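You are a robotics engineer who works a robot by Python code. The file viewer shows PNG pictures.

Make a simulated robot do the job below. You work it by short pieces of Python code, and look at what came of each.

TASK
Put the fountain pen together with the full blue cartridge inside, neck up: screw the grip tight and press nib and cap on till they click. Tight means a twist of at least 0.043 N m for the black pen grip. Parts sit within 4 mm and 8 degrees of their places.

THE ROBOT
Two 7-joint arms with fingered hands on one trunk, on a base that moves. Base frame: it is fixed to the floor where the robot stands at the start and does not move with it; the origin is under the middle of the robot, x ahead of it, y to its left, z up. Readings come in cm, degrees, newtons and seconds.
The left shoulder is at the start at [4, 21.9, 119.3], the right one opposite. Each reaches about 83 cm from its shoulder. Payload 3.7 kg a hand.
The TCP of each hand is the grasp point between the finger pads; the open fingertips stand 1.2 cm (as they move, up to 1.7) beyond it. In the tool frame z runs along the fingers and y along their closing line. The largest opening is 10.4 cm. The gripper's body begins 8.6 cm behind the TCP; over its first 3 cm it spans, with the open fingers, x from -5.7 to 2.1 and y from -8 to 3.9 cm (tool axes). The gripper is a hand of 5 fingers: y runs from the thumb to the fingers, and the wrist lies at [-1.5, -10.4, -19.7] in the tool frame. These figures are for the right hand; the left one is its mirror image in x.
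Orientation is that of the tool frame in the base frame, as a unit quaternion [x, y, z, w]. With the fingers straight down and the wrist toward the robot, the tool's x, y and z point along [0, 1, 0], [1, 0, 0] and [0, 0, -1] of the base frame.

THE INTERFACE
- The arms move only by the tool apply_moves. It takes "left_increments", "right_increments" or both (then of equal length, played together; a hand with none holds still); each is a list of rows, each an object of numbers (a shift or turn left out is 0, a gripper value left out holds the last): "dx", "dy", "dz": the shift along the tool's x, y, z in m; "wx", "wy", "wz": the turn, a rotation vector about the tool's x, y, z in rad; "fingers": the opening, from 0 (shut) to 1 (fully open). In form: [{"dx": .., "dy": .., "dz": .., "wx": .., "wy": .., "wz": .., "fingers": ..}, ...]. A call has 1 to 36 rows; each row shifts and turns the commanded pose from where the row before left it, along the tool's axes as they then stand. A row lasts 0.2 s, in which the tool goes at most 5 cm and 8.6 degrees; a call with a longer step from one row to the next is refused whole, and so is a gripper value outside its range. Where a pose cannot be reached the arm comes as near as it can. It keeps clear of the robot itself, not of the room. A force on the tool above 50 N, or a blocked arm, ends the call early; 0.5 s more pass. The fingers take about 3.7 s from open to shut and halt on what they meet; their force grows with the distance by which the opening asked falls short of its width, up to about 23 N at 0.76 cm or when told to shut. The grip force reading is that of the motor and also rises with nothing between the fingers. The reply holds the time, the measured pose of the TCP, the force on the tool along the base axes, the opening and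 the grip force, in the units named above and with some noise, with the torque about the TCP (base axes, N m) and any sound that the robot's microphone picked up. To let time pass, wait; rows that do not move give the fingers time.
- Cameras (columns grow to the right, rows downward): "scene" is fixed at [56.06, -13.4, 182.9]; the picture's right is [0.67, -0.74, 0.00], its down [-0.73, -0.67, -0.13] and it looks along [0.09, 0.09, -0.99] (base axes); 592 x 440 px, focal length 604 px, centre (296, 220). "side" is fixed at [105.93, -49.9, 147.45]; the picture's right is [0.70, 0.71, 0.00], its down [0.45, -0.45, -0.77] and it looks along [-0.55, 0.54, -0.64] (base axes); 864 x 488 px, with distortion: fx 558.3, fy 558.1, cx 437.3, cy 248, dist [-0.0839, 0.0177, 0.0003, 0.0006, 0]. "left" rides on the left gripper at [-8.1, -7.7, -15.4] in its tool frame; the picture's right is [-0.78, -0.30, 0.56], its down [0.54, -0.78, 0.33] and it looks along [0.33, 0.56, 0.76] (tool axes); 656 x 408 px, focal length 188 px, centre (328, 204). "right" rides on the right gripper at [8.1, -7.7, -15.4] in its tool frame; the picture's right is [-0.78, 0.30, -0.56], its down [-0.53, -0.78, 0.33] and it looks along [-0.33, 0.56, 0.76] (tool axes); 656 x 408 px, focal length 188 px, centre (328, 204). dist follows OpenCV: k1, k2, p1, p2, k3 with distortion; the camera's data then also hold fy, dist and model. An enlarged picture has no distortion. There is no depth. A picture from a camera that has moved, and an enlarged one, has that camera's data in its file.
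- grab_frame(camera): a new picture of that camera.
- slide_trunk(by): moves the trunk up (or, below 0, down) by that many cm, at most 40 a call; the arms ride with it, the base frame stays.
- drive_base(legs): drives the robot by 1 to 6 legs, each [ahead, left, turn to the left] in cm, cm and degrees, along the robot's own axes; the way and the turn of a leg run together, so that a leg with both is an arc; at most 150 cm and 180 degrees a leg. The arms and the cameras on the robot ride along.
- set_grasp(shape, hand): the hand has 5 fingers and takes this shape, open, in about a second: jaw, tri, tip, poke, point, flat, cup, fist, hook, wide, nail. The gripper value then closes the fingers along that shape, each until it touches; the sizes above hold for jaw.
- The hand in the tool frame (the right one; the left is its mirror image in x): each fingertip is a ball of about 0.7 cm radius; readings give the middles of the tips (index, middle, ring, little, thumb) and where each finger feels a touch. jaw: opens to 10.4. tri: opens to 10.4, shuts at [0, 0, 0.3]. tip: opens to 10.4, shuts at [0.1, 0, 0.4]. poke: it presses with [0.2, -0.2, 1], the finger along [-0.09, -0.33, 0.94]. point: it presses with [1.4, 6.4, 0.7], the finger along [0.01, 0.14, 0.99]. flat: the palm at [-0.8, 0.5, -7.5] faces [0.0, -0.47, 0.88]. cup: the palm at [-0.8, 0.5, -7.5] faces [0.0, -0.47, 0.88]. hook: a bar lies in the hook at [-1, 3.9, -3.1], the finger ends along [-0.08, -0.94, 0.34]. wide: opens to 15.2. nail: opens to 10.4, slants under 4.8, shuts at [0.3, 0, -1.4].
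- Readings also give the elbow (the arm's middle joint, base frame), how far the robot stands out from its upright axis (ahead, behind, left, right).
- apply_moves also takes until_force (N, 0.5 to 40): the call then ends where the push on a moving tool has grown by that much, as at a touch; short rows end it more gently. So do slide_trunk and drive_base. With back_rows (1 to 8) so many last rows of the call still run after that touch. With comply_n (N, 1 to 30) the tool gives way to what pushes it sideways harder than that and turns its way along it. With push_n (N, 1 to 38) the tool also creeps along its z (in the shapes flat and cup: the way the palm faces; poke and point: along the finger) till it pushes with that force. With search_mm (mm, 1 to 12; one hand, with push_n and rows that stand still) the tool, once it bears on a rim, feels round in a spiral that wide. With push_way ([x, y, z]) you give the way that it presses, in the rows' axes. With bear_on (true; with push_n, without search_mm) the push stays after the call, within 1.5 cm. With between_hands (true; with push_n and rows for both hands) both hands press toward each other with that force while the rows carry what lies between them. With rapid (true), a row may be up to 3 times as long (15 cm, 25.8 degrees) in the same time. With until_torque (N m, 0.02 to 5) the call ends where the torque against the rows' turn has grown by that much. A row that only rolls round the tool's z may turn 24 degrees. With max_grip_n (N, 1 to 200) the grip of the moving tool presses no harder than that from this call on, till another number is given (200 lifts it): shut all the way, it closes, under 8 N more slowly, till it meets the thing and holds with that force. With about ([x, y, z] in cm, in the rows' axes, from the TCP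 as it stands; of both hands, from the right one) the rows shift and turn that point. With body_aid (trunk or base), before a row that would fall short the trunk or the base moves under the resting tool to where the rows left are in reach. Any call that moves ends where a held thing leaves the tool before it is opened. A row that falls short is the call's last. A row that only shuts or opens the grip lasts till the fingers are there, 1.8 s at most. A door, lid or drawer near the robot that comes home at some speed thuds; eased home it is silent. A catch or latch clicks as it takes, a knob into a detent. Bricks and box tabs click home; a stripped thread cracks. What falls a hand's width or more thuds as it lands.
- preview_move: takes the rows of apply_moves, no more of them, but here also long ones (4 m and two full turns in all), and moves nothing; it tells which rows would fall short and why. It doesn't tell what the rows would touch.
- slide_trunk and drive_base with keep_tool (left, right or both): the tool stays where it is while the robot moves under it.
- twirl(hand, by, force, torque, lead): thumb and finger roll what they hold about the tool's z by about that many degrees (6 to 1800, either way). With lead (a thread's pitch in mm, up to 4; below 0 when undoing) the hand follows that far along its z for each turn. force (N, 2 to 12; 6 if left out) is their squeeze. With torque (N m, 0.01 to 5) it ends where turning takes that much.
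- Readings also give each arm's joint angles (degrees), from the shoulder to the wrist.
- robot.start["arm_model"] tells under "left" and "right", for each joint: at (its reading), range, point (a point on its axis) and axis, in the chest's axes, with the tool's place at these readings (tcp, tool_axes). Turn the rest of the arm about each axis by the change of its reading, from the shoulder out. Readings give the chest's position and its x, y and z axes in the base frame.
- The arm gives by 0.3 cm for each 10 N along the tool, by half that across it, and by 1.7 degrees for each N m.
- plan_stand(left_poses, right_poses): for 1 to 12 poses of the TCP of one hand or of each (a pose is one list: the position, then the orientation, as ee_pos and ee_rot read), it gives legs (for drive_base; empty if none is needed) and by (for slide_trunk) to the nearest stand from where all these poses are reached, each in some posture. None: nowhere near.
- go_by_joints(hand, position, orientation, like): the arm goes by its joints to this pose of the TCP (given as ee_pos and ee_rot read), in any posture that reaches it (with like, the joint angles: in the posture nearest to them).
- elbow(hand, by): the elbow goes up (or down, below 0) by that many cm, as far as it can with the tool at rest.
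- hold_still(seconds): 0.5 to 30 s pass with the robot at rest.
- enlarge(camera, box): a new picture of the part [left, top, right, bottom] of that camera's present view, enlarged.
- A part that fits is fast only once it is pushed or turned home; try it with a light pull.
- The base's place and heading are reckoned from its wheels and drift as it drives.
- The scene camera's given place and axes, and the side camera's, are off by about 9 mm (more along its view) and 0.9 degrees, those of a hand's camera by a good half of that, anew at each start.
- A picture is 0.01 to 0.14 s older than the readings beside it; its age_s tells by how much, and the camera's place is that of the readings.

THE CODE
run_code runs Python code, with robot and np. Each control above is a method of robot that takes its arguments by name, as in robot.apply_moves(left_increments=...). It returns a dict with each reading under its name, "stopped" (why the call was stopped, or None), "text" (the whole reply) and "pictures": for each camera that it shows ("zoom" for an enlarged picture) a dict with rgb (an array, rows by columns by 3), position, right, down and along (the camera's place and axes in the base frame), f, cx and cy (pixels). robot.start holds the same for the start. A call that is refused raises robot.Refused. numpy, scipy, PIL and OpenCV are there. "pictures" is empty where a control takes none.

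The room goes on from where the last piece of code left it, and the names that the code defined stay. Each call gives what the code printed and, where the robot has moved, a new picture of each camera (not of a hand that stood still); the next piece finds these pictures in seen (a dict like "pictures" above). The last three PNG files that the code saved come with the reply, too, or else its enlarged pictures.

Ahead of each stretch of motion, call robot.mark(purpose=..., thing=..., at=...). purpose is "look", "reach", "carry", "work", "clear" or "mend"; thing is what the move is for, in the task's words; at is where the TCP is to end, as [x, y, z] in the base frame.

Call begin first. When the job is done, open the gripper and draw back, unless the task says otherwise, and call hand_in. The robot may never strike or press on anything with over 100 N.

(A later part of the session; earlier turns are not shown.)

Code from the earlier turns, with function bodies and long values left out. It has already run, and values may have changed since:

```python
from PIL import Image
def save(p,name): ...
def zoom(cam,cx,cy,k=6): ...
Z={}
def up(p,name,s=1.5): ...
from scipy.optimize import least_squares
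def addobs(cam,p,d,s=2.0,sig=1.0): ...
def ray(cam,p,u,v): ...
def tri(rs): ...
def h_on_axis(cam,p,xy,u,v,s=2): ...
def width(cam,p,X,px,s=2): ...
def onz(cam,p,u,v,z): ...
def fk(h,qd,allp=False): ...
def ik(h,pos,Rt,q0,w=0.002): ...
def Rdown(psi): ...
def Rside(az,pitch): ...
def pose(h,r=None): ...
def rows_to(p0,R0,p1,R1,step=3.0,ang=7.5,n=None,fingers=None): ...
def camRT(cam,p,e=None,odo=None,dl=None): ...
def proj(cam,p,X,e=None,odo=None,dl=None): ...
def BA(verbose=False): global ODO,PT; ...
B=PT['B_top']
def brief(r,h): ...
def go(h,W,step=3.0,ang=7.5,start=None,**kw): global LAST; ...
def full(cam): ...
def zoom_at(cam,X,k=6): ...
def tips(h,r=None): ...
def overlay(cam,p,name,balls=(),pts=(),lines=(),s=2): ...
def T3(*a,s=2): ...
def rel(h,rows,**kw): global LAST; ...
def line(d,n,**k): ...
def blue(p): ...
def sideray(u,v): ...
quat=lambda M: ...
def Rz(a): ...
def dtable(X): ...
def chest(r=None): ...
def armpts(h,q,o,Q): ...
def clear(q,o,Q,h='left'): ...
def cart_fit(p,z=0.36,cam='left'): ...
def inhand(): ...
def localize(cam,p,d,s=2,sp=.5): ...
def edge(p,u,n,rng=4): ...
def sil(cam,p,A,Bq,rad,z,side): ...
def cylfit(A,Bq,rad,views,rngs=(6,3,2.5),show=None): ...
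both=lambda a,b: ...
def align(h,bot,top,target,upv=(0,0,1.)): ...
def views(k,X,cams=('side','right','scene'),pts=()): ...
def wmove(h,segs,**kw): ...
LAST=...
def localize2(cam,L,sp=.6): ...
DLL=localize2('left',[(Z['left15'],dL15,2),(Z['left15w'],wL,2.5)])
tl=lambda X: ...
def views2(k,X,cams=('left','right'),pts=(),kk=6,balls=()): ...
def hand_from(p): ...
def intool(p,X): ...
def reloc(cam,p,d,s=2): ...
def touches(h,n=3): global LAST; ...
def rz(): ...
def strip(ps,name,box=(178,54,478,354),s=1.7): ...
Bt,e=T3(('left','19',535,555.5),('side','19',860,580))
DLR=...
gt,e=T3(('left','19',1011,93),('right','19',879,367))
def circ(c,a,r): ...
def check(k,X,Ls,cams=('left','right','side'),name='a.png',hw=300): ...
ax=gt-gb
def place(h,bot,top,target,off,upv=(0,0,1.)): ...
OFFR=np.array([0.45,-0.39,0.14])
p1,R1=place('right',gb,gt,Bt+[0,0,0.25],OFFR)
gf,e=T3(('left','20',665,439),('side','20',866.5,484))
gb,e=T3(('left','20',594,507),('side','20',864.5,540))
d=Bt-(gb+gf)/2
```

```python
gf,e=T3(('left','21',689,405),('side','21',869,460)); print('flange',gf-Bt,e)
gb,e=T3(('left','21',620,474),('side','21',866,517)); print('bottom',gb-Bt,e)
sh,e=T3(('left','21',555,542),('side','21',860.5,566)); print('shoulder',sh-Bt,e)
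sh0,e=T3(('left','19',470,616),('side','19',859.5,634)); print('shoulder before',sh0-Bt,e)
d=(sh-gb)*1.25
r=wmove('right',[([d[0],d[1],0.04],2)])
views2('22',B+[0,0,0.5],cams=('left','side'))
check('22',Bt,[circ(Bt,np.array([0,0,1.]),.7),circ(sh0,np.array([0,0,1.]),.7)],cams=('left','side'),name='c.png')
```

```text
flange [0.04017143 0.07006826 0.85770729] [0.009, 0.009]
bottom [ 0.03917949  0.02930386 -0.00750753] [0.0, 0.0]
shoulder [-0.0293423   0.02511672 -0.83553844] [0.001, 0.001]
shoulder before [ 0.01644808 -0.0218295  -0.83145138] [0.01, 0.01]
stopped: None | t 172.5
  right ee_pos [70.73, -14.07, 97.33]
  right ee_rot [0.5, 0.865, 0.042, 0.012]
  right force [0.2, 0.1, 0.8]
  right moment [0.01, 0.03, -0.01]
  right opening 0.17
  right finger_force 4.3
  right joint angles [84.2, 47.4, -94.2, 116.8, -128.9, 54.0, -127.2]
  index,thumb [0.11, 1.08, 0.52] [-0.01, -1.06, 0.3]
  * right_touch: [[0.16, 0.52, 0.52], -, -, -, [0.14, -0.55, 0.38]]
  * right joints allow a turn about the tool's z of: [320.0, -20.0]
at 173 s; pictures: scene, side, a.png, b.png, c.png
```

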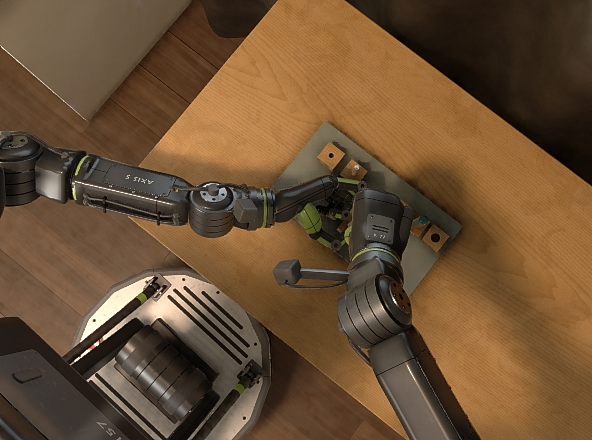

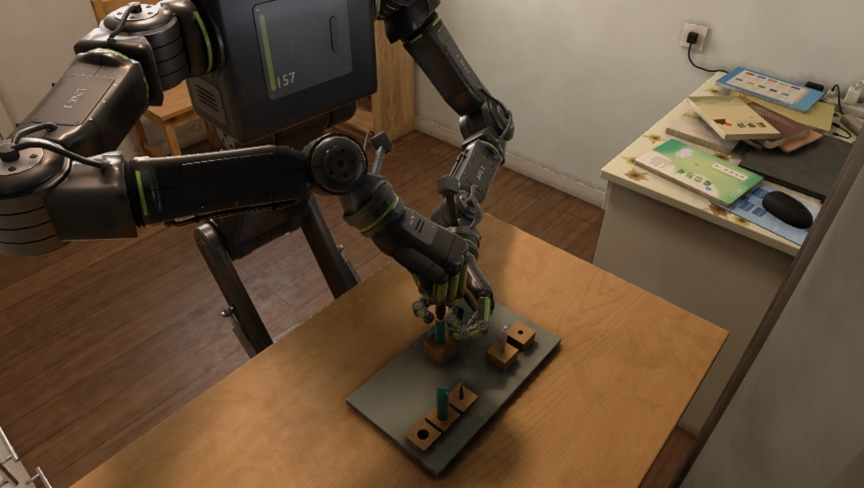

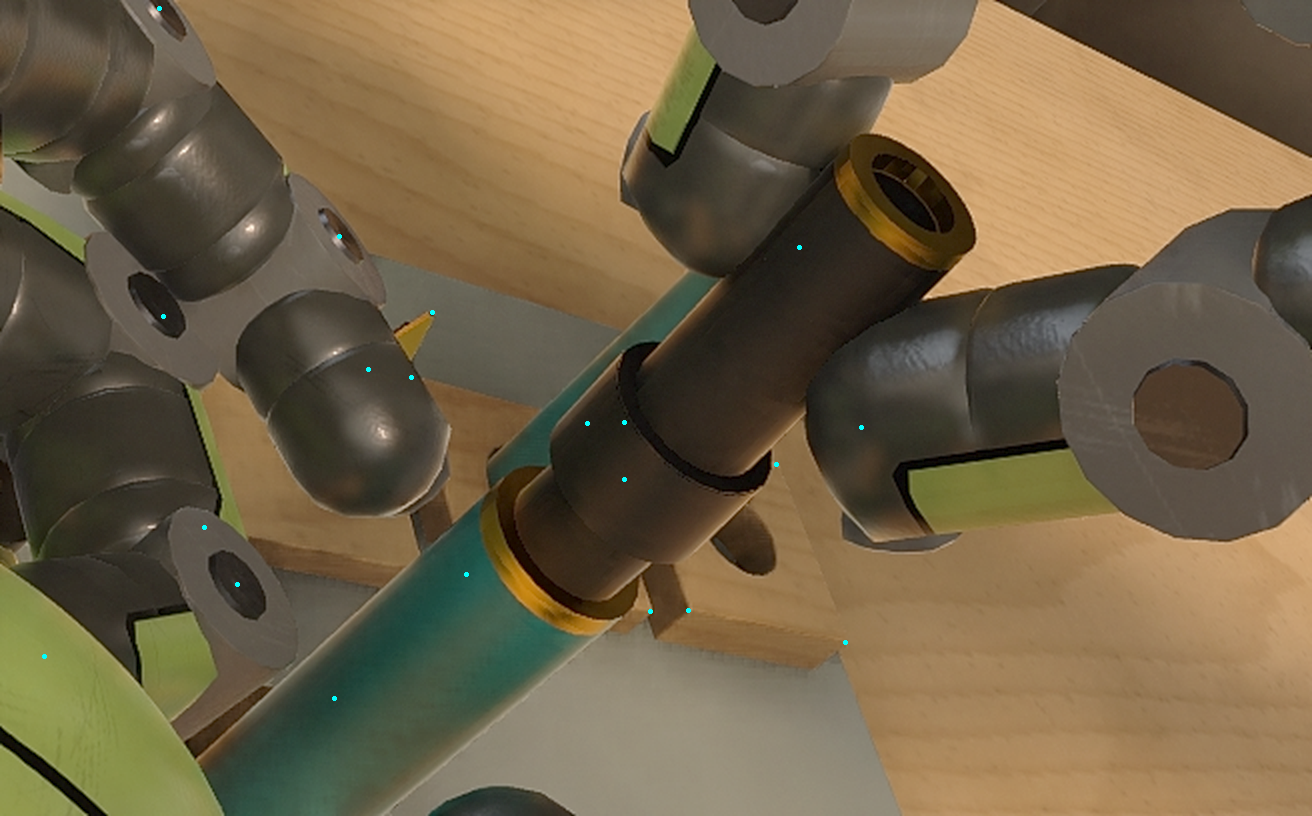

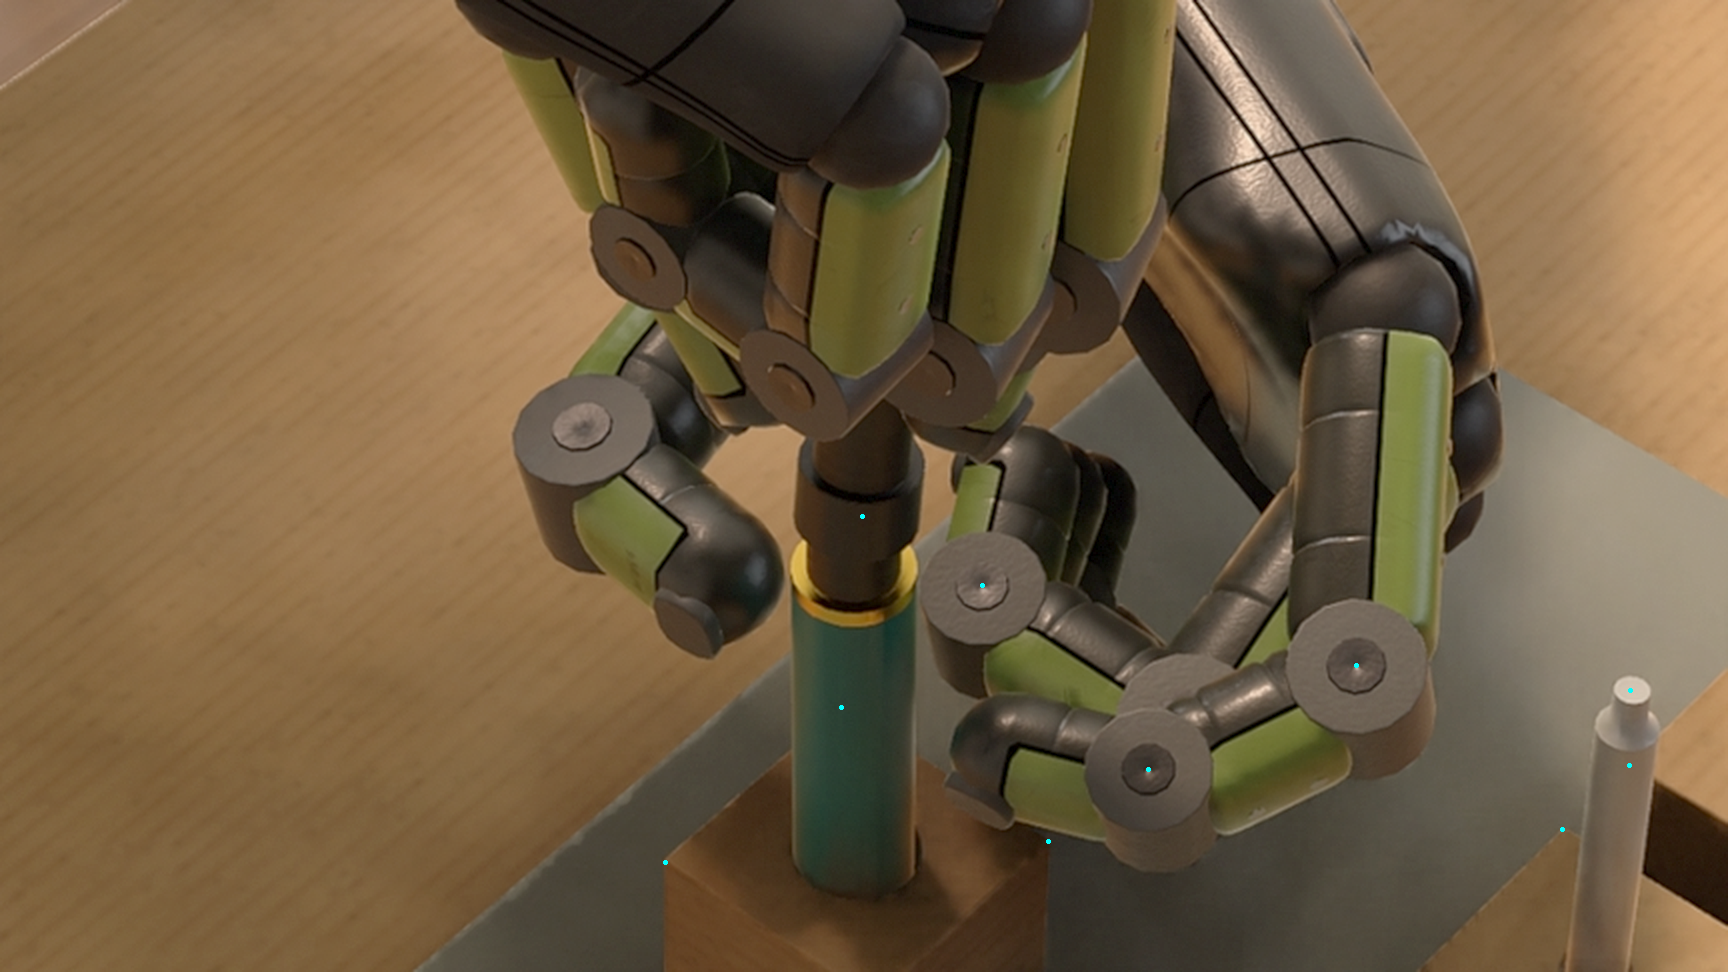

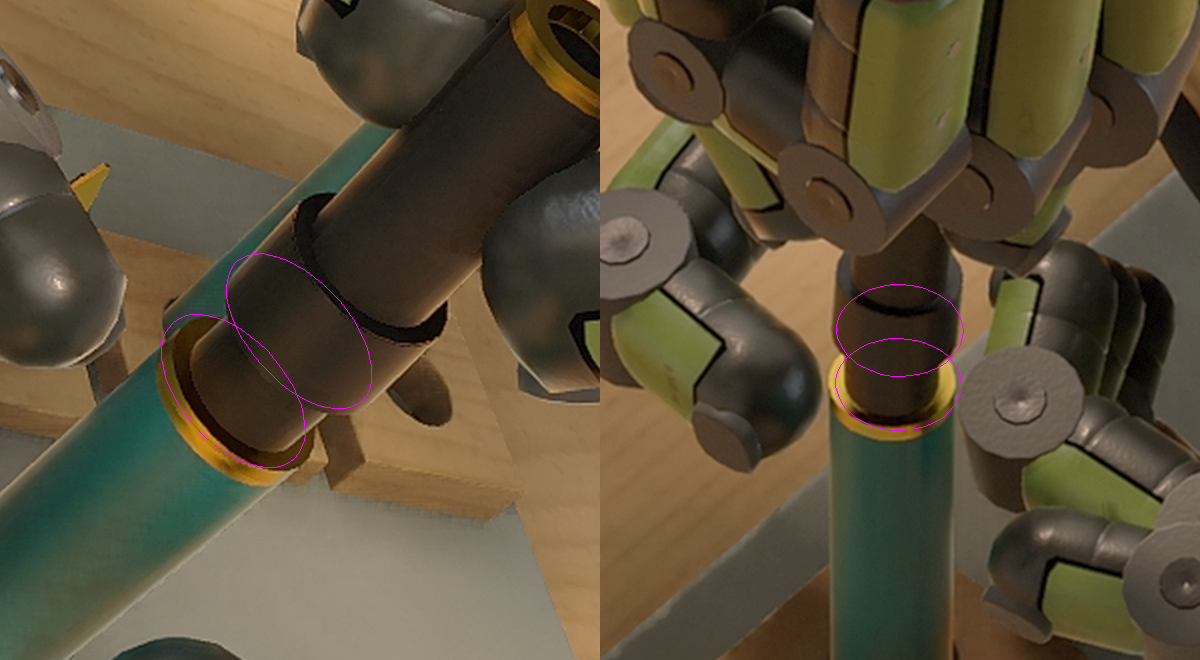

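```python
gf,e=T3(('left','22',694,418),('side','22',861,455)); print('flange',gf-Bt,e)
gb,e=T3(('left','22',627,484),('side','22',857,513)); print('bottom',gb-Bt,e)
sh,e=T3(('left','22',565,543),('side','22',854,573)); print('shoulder',sh-Bt,e)
def check(k,X,Ls,cams=('left','right','side'),name='a.png',hw=150,s=5):
    S=int(hw*s); out=Image.new('RGB',(S*len(cams),S))
    for i,c in enumerate(cams):
        im=overlay(c,Z[c+k],None,lines=Ls,s=s); u=proj(c,Z[c+k],X)*s; out.paste(im.crop((int(u[0]-S/2),int(u[1]-S/2),int(u[0]+S/2),int(u[1]+S/2))),(S*i,0))
    out=Image.fromarray((255*(np.asarray(out)/255.)**.75).astype(np.uint8)); out.save(name)
ez=np.array([0,0,1.])
check('22',Bt,[circ(gb,gf-gb,.7),circ(gf,gf-gb,.7),circ(sh,ez,.7)],cams=('left','side'),name='c.png',hw=170)
```

```text
flange [-0.0750655   0.0570354   0.86049904] [0.007, 0.007]
bottom [-0.05802522 -0.00760721  0.00952794] [0.005, 0.005]
shoulder [-0.00316458 -0.0946514  -0.84098458] [0.004, 0.004]
at 173 s; pictures: c.png
```

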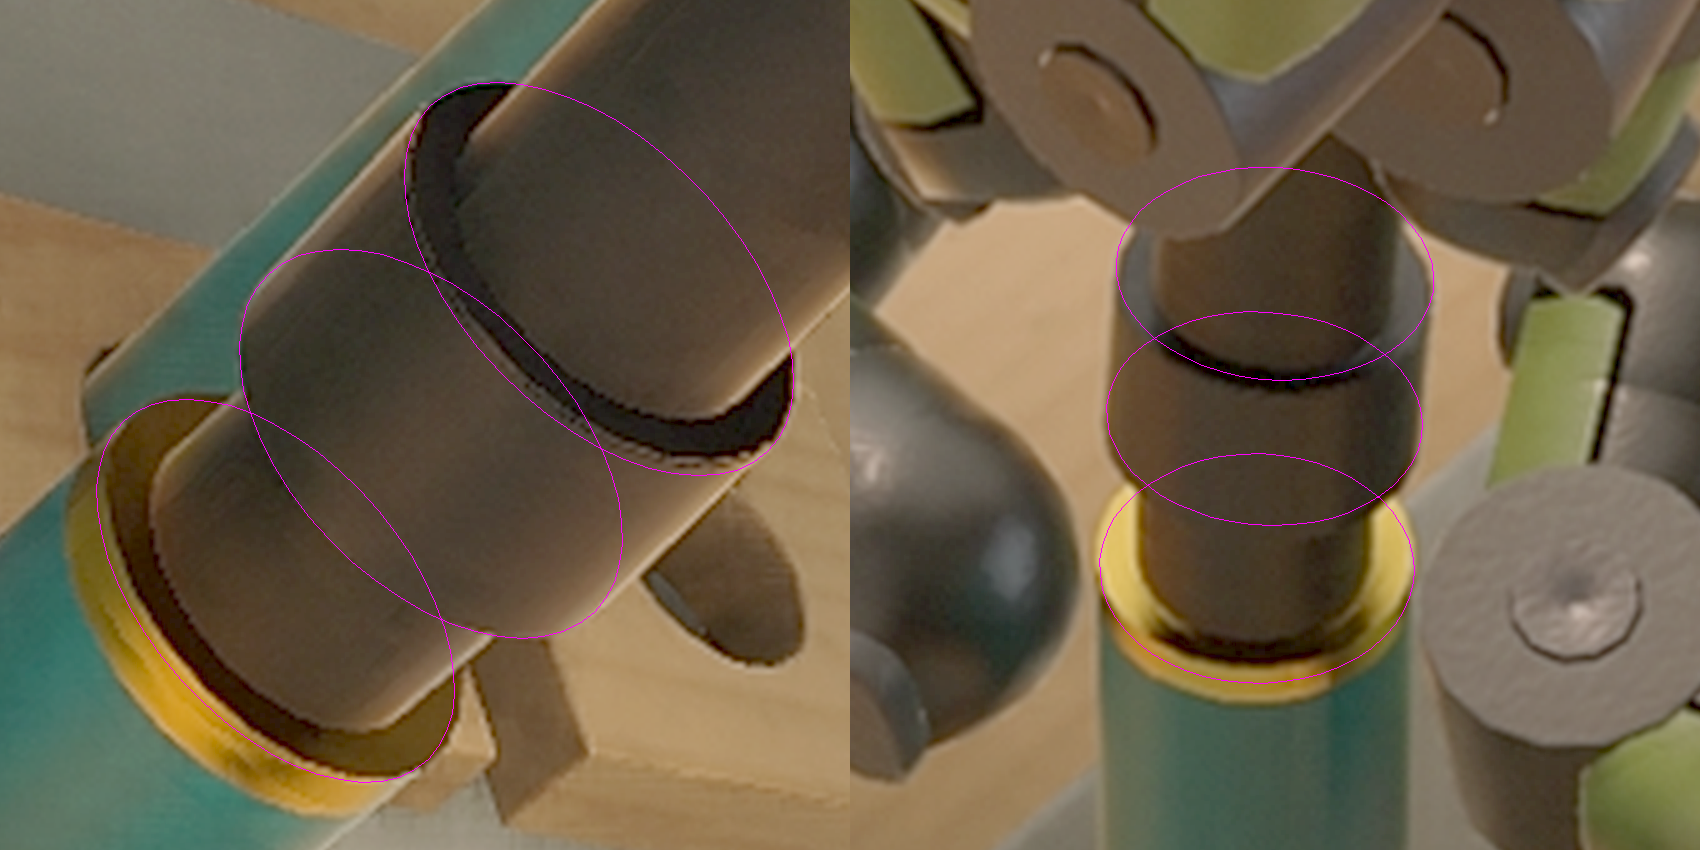

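```python
robot.mark(purpose='work',thing='pen barrel',at=LAST['left_ee_pos'])
Rr=pose('right')[1]
rr=line(Rr.T@[0,0,0.15],1)+[{}]*1
LAST=r=robot.apply_moves(right_increments=rr,left_increments=[dict(fingers=0.2),{}])
r=rel('left',[dict(fingers=0),{},{}],max_grip_n=7.5); brief(r,'right')
views2('23',B+[0,0,0.5],cams=('left','right','side'))
```

```text
stopped: None | t 175.1
  left ee_pos [70.86, -15.31, 91.7]
  left ee_rot [0.521, 0.598, -0.397, 0.461]
  left force [-0.1, -0.4, -0.5]
  left moment [0.02, 0.01, 0.01]
  left opening 0.85
  left finger_force 7.3
  left joint angles [31.6, 22.0, -65.4, 96.0, -16.1, -20.8, 135.7]
  index,thumb [-0.31, 1.09, -1.39] [-0.18, -1.31, -1.5]
  * left_mean force: [0.02, 0.06, -0.07]
  * left_touch: [[-0.29, 0.59, -1.19], -, -, -, [-0.28, -0.83, -1.45]]
  * right_mean force: [-0.01, -0.09, 0.23]
  * right_touch: [[0.14, 0.49, 0.51], -, -, -, [0.11, -0.48, 0.37]]
  * left joints allow a turn about the tool's z of: [330.0, -180.0]
stopped: None | t 175.1
  right ee_pos [70.58, -14.03, 97.42]
  right ee_rot [0.5, 0.865, 0.041, 0.011]
  right force [0.1, 0.5, -0.2]
  right moment [-0.02, 0.02, -0.03]
  right opening 0.17
  right finger_force 3.8
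  right joint angles [84.4, 47.4, -94.2, 117.0, -128.8, 54.2, -127.1]
  index,thumb [0.11, 1.08, 0.52] [-0.01, -1.06, 0.3]
  * left_mean force: [0.02, 0.06, -0.07]
  * left_touch: [[-0.29, 0.59, -1.19], -, -, -, [-0.28, -0.83, -1.45]]
  * right_mean force: [-0.01, -0.09, 0.23]
  * right_touch: [[0.14, 0.49, 0.51], -, -, -, [0.11, -0.48, 0.37]]
  * left joints allow a turn about the tool's z of: [330.0, -180.0]
at 175 s; pictures: scene, left, side, a.png, b.png, c.png
```

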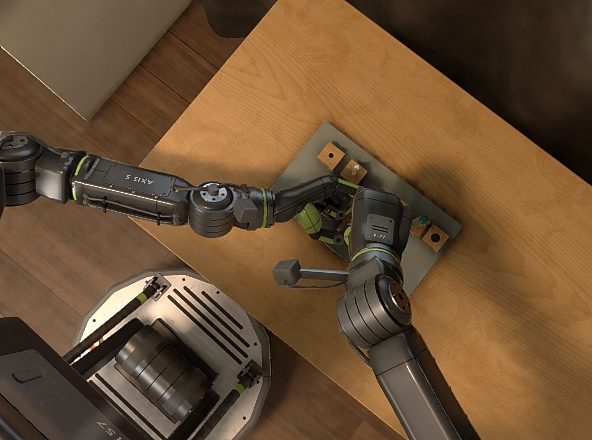

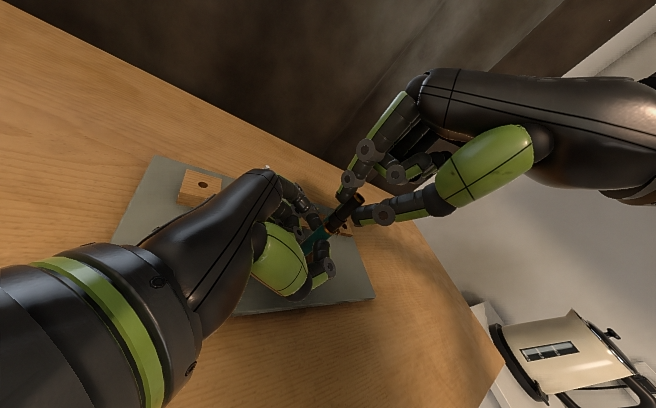

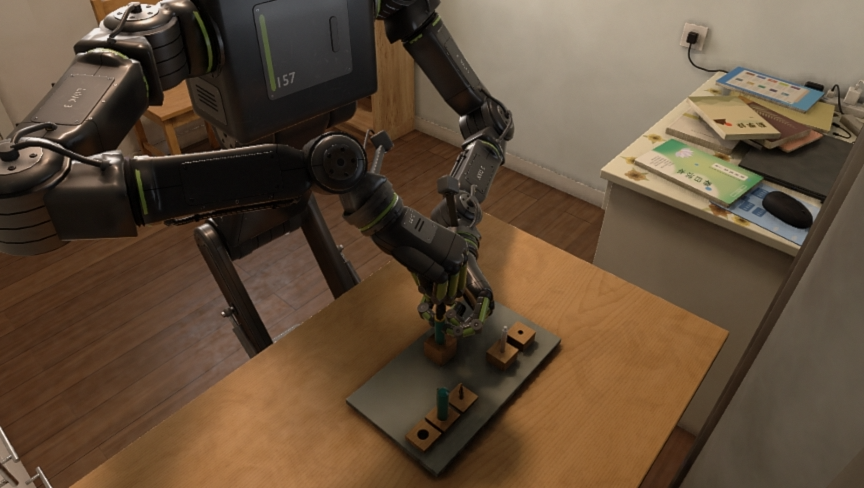

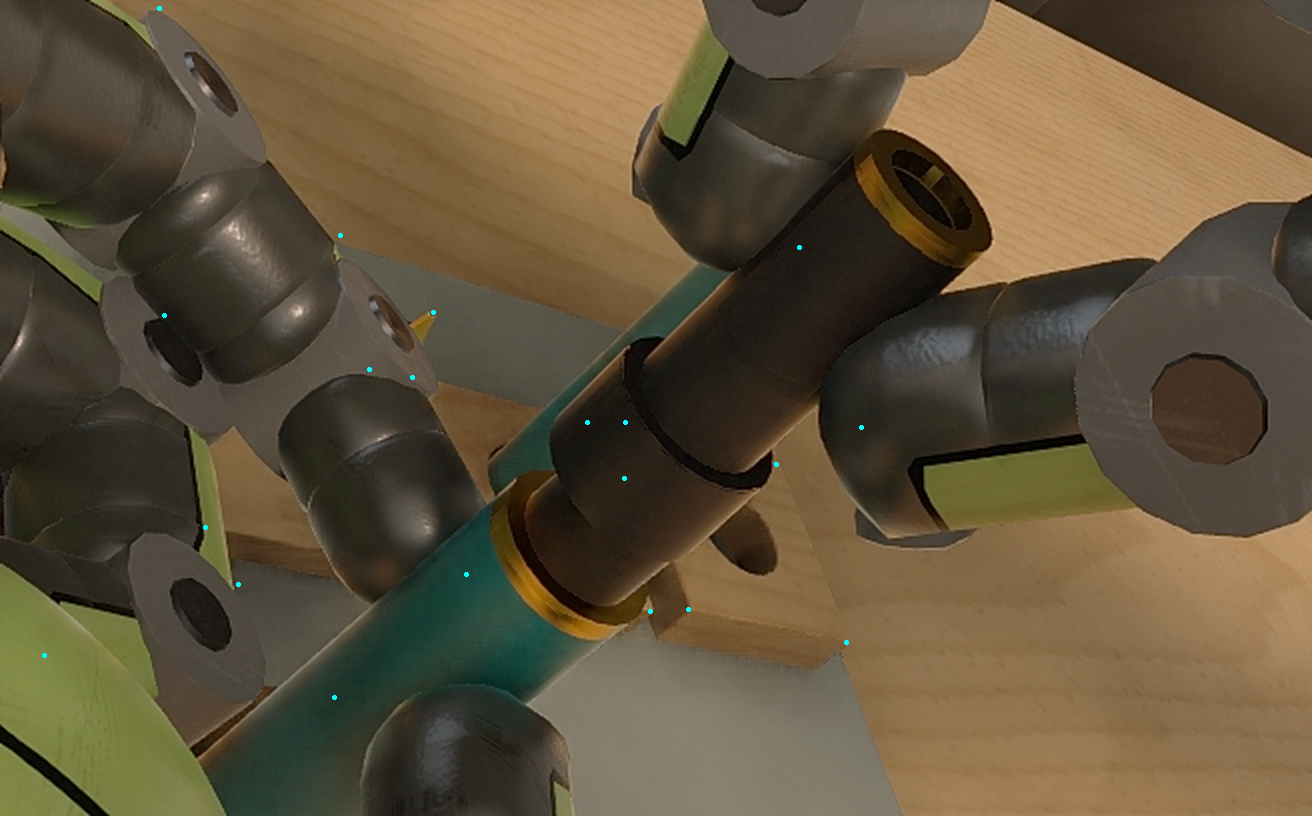

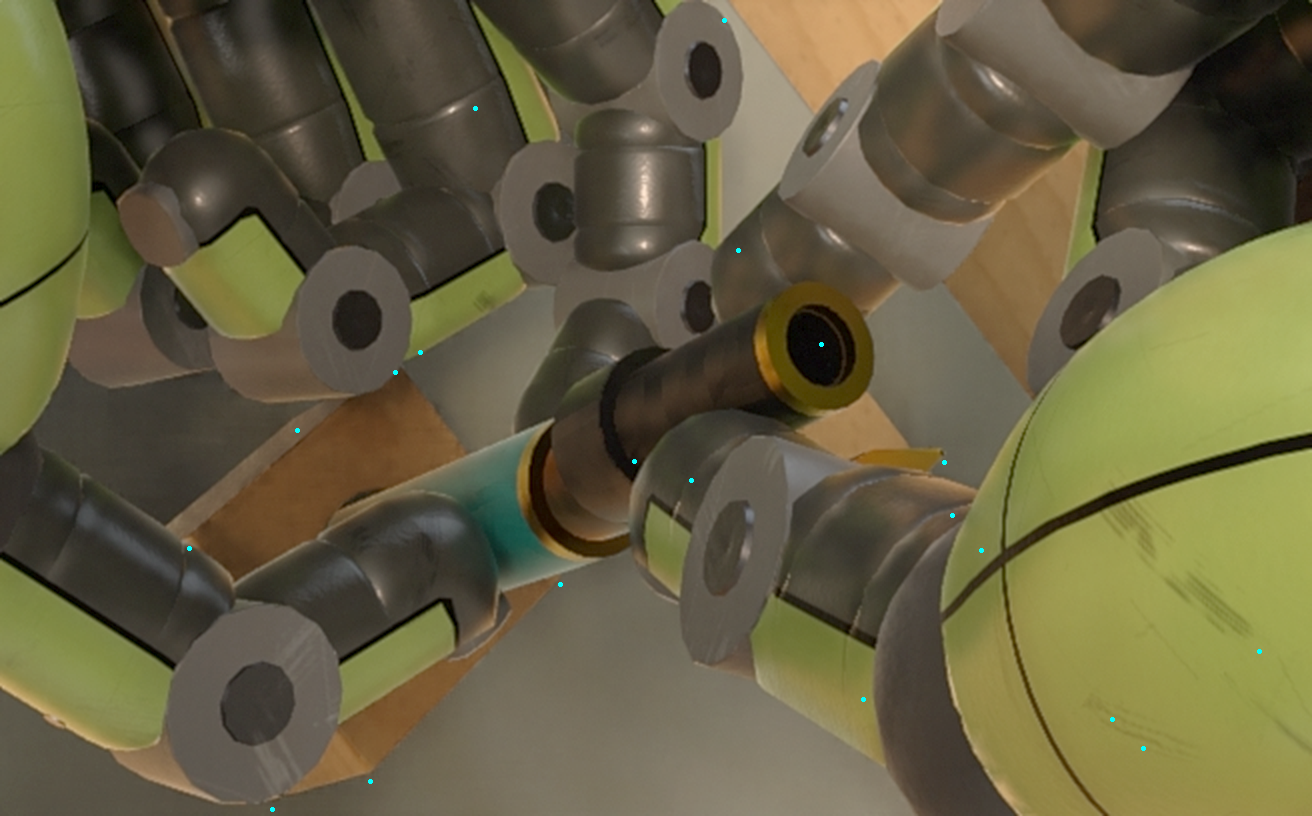

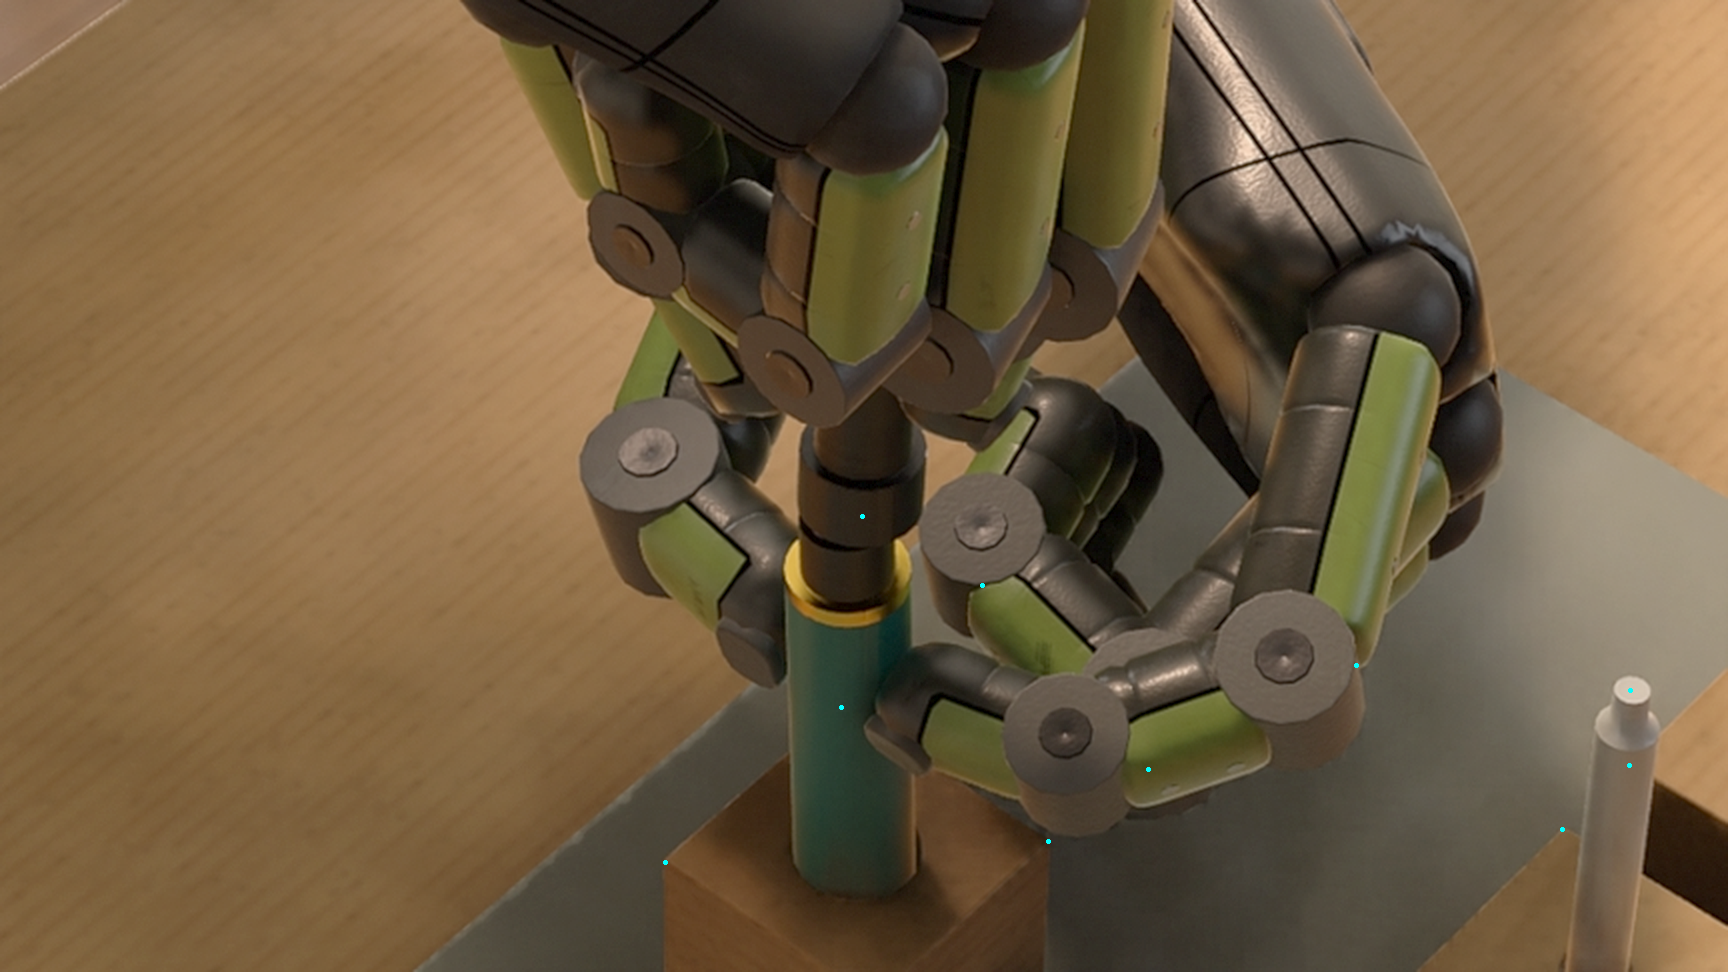

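```python
def partfit(k,c0,a0,rings,sils,cams,rngs=(4,2.5,2),sa=0.05):
    """rings: (h,r,halfarc,cams); sils: (h0,h1,r,cams[,sides])"""
    a0=np.array(a0)/a0[2]; x=np.r_[c0,a0[:2]]; x0=x.copy()
    def pt(x,it):
        c,kind,h,r_,t=it; a=np.r_[x[3:5],1]; a/=np.linalg.norm(a); C=x[:3]+a*h; v=CT[c]-C; v-=a*(v@a); D=np.linalg.norm(v); v/=D; w=np.cross(a,v)
        if kind=='s': t=t*np.arccos(r_/D)
        X=C+r_*(v*np.cos(t)+w*np.sin(t)); T=a if kind=='s' else -v*np.sin(t)+w*np.cos(t)
        q=(np.array([X,X+.01*T])-CT[c])@CM[c]; p=Z[c+k]; u=q[:,:2]/q[:,2:]*p['f']+[p['cx'],p['cy']]; d=u[1]-u[0]; d/=np.linalg.norm(d); return u[0],np.array([-d[1],d[0]])
    CM={c:camRT(c,Z[c+k])[0] for c in cams}; CT={c:camRT(c,Z[c+k])[1] for c in cams}
    items=[(c,'r',h,r_,t) for h,r_,ha,cs in rings for c in cams if c[0] in cs for t in np.radians(np.linspace(-ha,ha,15))]
    items+=[(c,'s',h,s[2],sd) for s in sils for c in cams if c[0] in s[3] for sd in (s[4] if len(s)>4 else (1,-1)) for h in np.linspace(s[0],s[1],6)]
    for rg in rngs:
        S=[]
        for it in items:
            u,n=pt(x,it); t,g=edge(Z[it[0]+k],u,n,rg); S.append((it,u+t*n,n,min(1,g/1.5)))
        o=least_squares(lambda x:np.r_[[(pt(x,it)[0]-e)@n/.5*w for it,e,n,w in S],(x-x0)/[.2,.2,.2,sa,sa]],x,loss='cauchy'); x=o.x
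    a=np.r_[x[3:5],1]; a/=np.linalg.norm(a); print('c-Bt',(x[:3]-Bt).round(3),'tilt',np.degrees(x[3:5]).round(1),'res',np.median(np.abs(o.fun)*.5).round(2))
    return x[:3],a
def fit_barrel(k,sh,cams=('left','side')):
    return partfit(k,sh,sh-np.array([70.27,-13.63,87.5]),[(-.15,.7,75,'ls'),(0,.7,70,'l')],[(0.1,.45,.53,'l'),(-1,-.2,.69,'l'),(-4.3,-3,.69,'s')],cams,sa=.01)
def fit_grip(k,gb,a,cams=('left','side')):
    return partfit(k,gb,a,[(.85,.7,80,'ls'),(3.2,.555,70,'l'),(3.35,.555,175,'l')],[(.05,.8,.7,'ls'),(1.1,1.6,.54,'l')],cams)
sh,ab=fit_barrel('23',T3(('left','23',576,545),('side','23',848.5,572))[0])
gb,ag=fit_grip('23',T3(('left','23',628,482),('side','23',860,500))[0],[0,0.03,1])
check('23',Bt+[0,0,1],[circ(gb,ag,.7),circ(gb+.85*ag,ag,.7),circ(gb+3.35*ag,ag,.555),circ(sh,ab,.7),circ(sh-.15*ab,ab,.7)],cams=('left','side'),name='c.png',hw=300,s=3)
```

```text
c-Bt [-0.048 -0.158 -0.793] tilt [ 0.2 -1.8] res 0.46
c-Bt [-0.106  0.089  0.114] tilt [0.5 1.5] res 0.49
at 175 s; pictures: c.png
```

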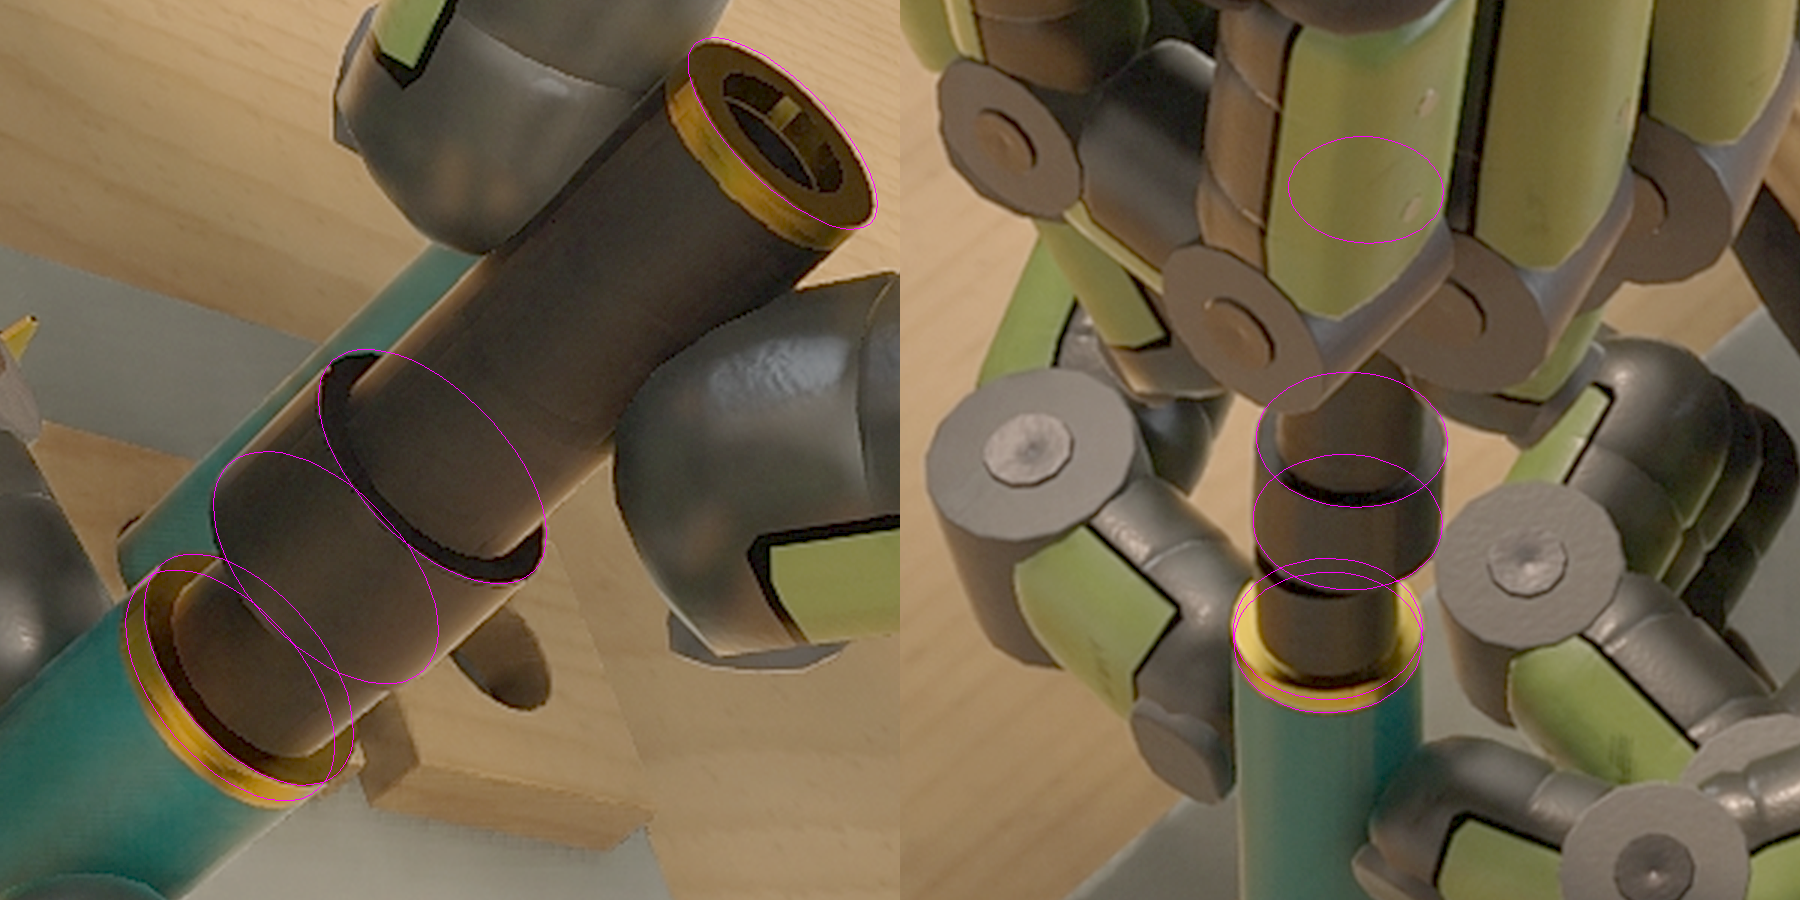

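```python
robot.mark(purpose='carry',thing='black pen grip',at=(Bt+OFFR+[0,0,2.1]).round(1).tolist())
ab=np.array([-0.002,-0.025,1]); Bm=sh+0.8*ab
p1,R1=place('right',gb,gb+ag,Bm+[0,0,0.13],OFFR,ab)
r=go('right',[(p1,R1)],step=0.15,ang=1.2)
def look(k,X,cams=('left','side')):
    for c in cams:
        Z[c+k]=zoom_at(c,X+(OFFR if c in('left','right') else 0),6)
        if c=='right': Z[c+k]['dl']=DLR
        if c=='left': Z[c+k]['dl']=DLL
def meas_grip(k,g0):
    global sh,gb,ag,Bm
    look(k,B+[0,0,.7]); sh,a_=fit_barrel(k,sh); gb,ag=fit_grip(k,g0,ab); gb,ag=fit_grip(k,gb,ag); Bm=sh+0.8*ab; print('grip - mouth',(gb-Bm).round(3))
    check(k,Bt+[0,0,.7],[circ(gb,ag,.7),circ(gb+.85*ag,ag,.7),circ(gb+3.35*ag,ag,.555),circ(sh,ab,.7),circ(sh-.15*ab,ab,.7)],cams=('left','side'),name='c.png',hw=300,s=2.6)
meas_grip('24',Bm+[0,0,.13]+np.array(r['right_ee_pos'])-p1)
```

```text
stopped: None | t 176.1
  right ee_pos [70.78, -14.5, 97.39]
  right ee_rot [0.5, 0.863, 0.067, 0.004]
  right force [-0.5, 0.3, -0.8]
  right moment [0.01, 0.0, 0.01]
  right opening 0.17
  right finger_force 3.9
  right joint angles [82.9, 50.0, -93.5, 117.4, -129.6, 50.2, -127.1]
  index,thumb [0.11, 1.08, 0.52] [-0.01, -1.06, 0.3]
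  * left_touch: [[-0.3, 0.59, -1.3], -, -, -, [-0.32, -0.88, -1.36]]
  * right_touch: [[0.09, 0.51, 0.52], -, -, -, [0.1, -0.51, 0.36]]
  * right joints allow a turn about the tool's z of: [320.0, -20.0]
c-Bt [-0.126 -0.119 -0.725] tilt [-0.5 -1.2] res 0.4
c-Bt [ 0.136 -0.297  0.028] tilt [ 0.4 -2.5] res 0.27
c-Bt [ 0.153 -0.314  0.015] tilt [ 0.4 -2.6] res 0.26
grip - mouth [ 0.28  -0.175 -0.06 ]
at 176 s; pictures: scene, right, side, c.png
```

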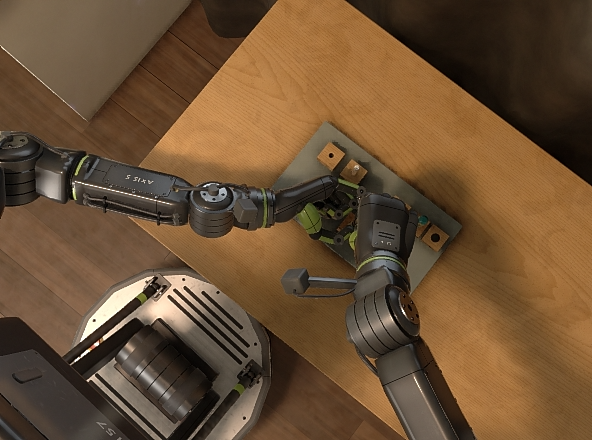

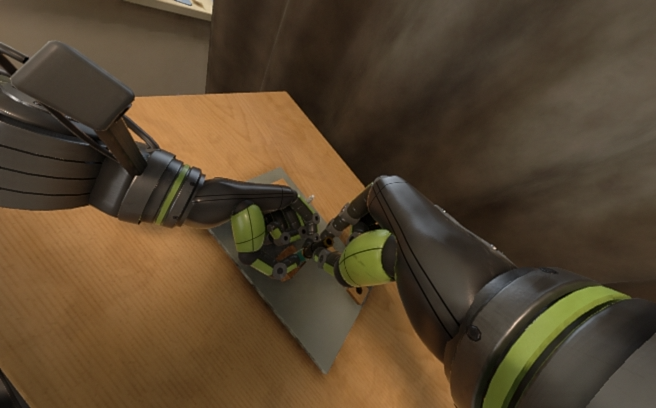

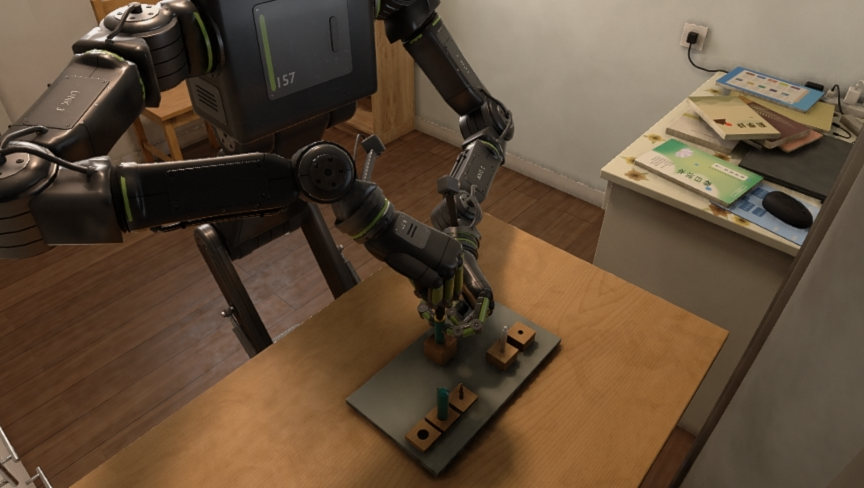

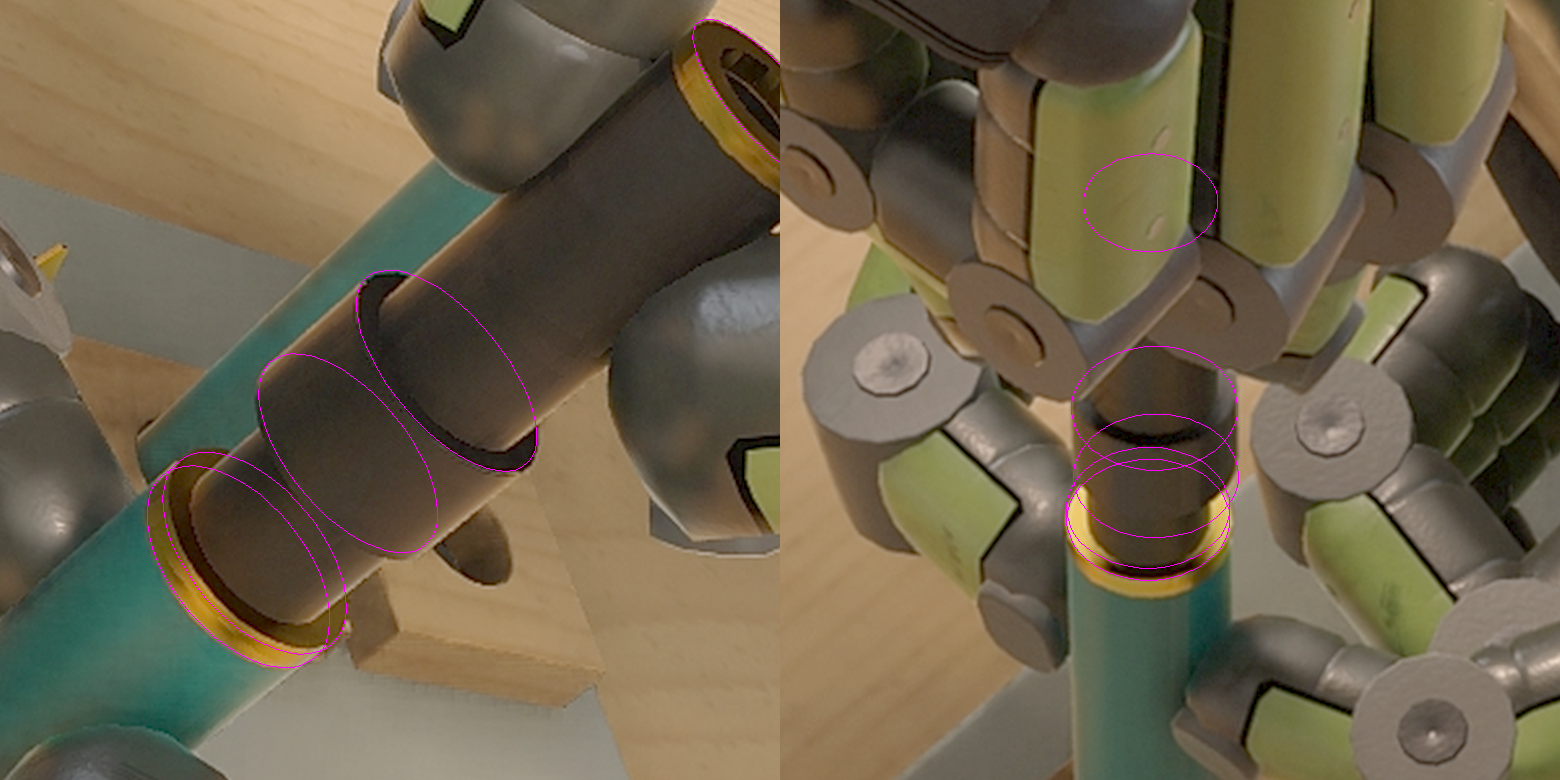

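```python
sh=Bt+np.array([-0.048,-0.158,-0.793]); Bm=sh+.8*ab
ul=proj('left',Z['left24'],gb); us=proj('side',Z['side24'],gb)+[-.5,-24/2.6]
g0=tri([ray('left',Z['left24'],*ul),ray('side',Z['side24'],*us)])[0]; print(g0-Bm)
gb,ag=fit_grip('24',g0,ab); print('grip - mouth',(gb-Bm).round(3))
k='24';check(k,Bt+[0,0,.7],[circ(gb,ag,.7),circ(gb+.85*ag,ag,.7),circ(gb+3.35*ag,ag,.555),circ(sh,ab,.7),circ(sh-.15*ab,ab,.7)],cams=('left','side'),name='c.png',hw=300,s=2.6)
```

```text
[ 0.07798437 -0.01323422  0.11596106]
c-Bt [ 0.058 -0.223  0.111] tilt [-0.4 -1.5] res 0.31
grip - mouth [ 0.108 -0.045  0.104]
at 176 s; pictures: c.png
```

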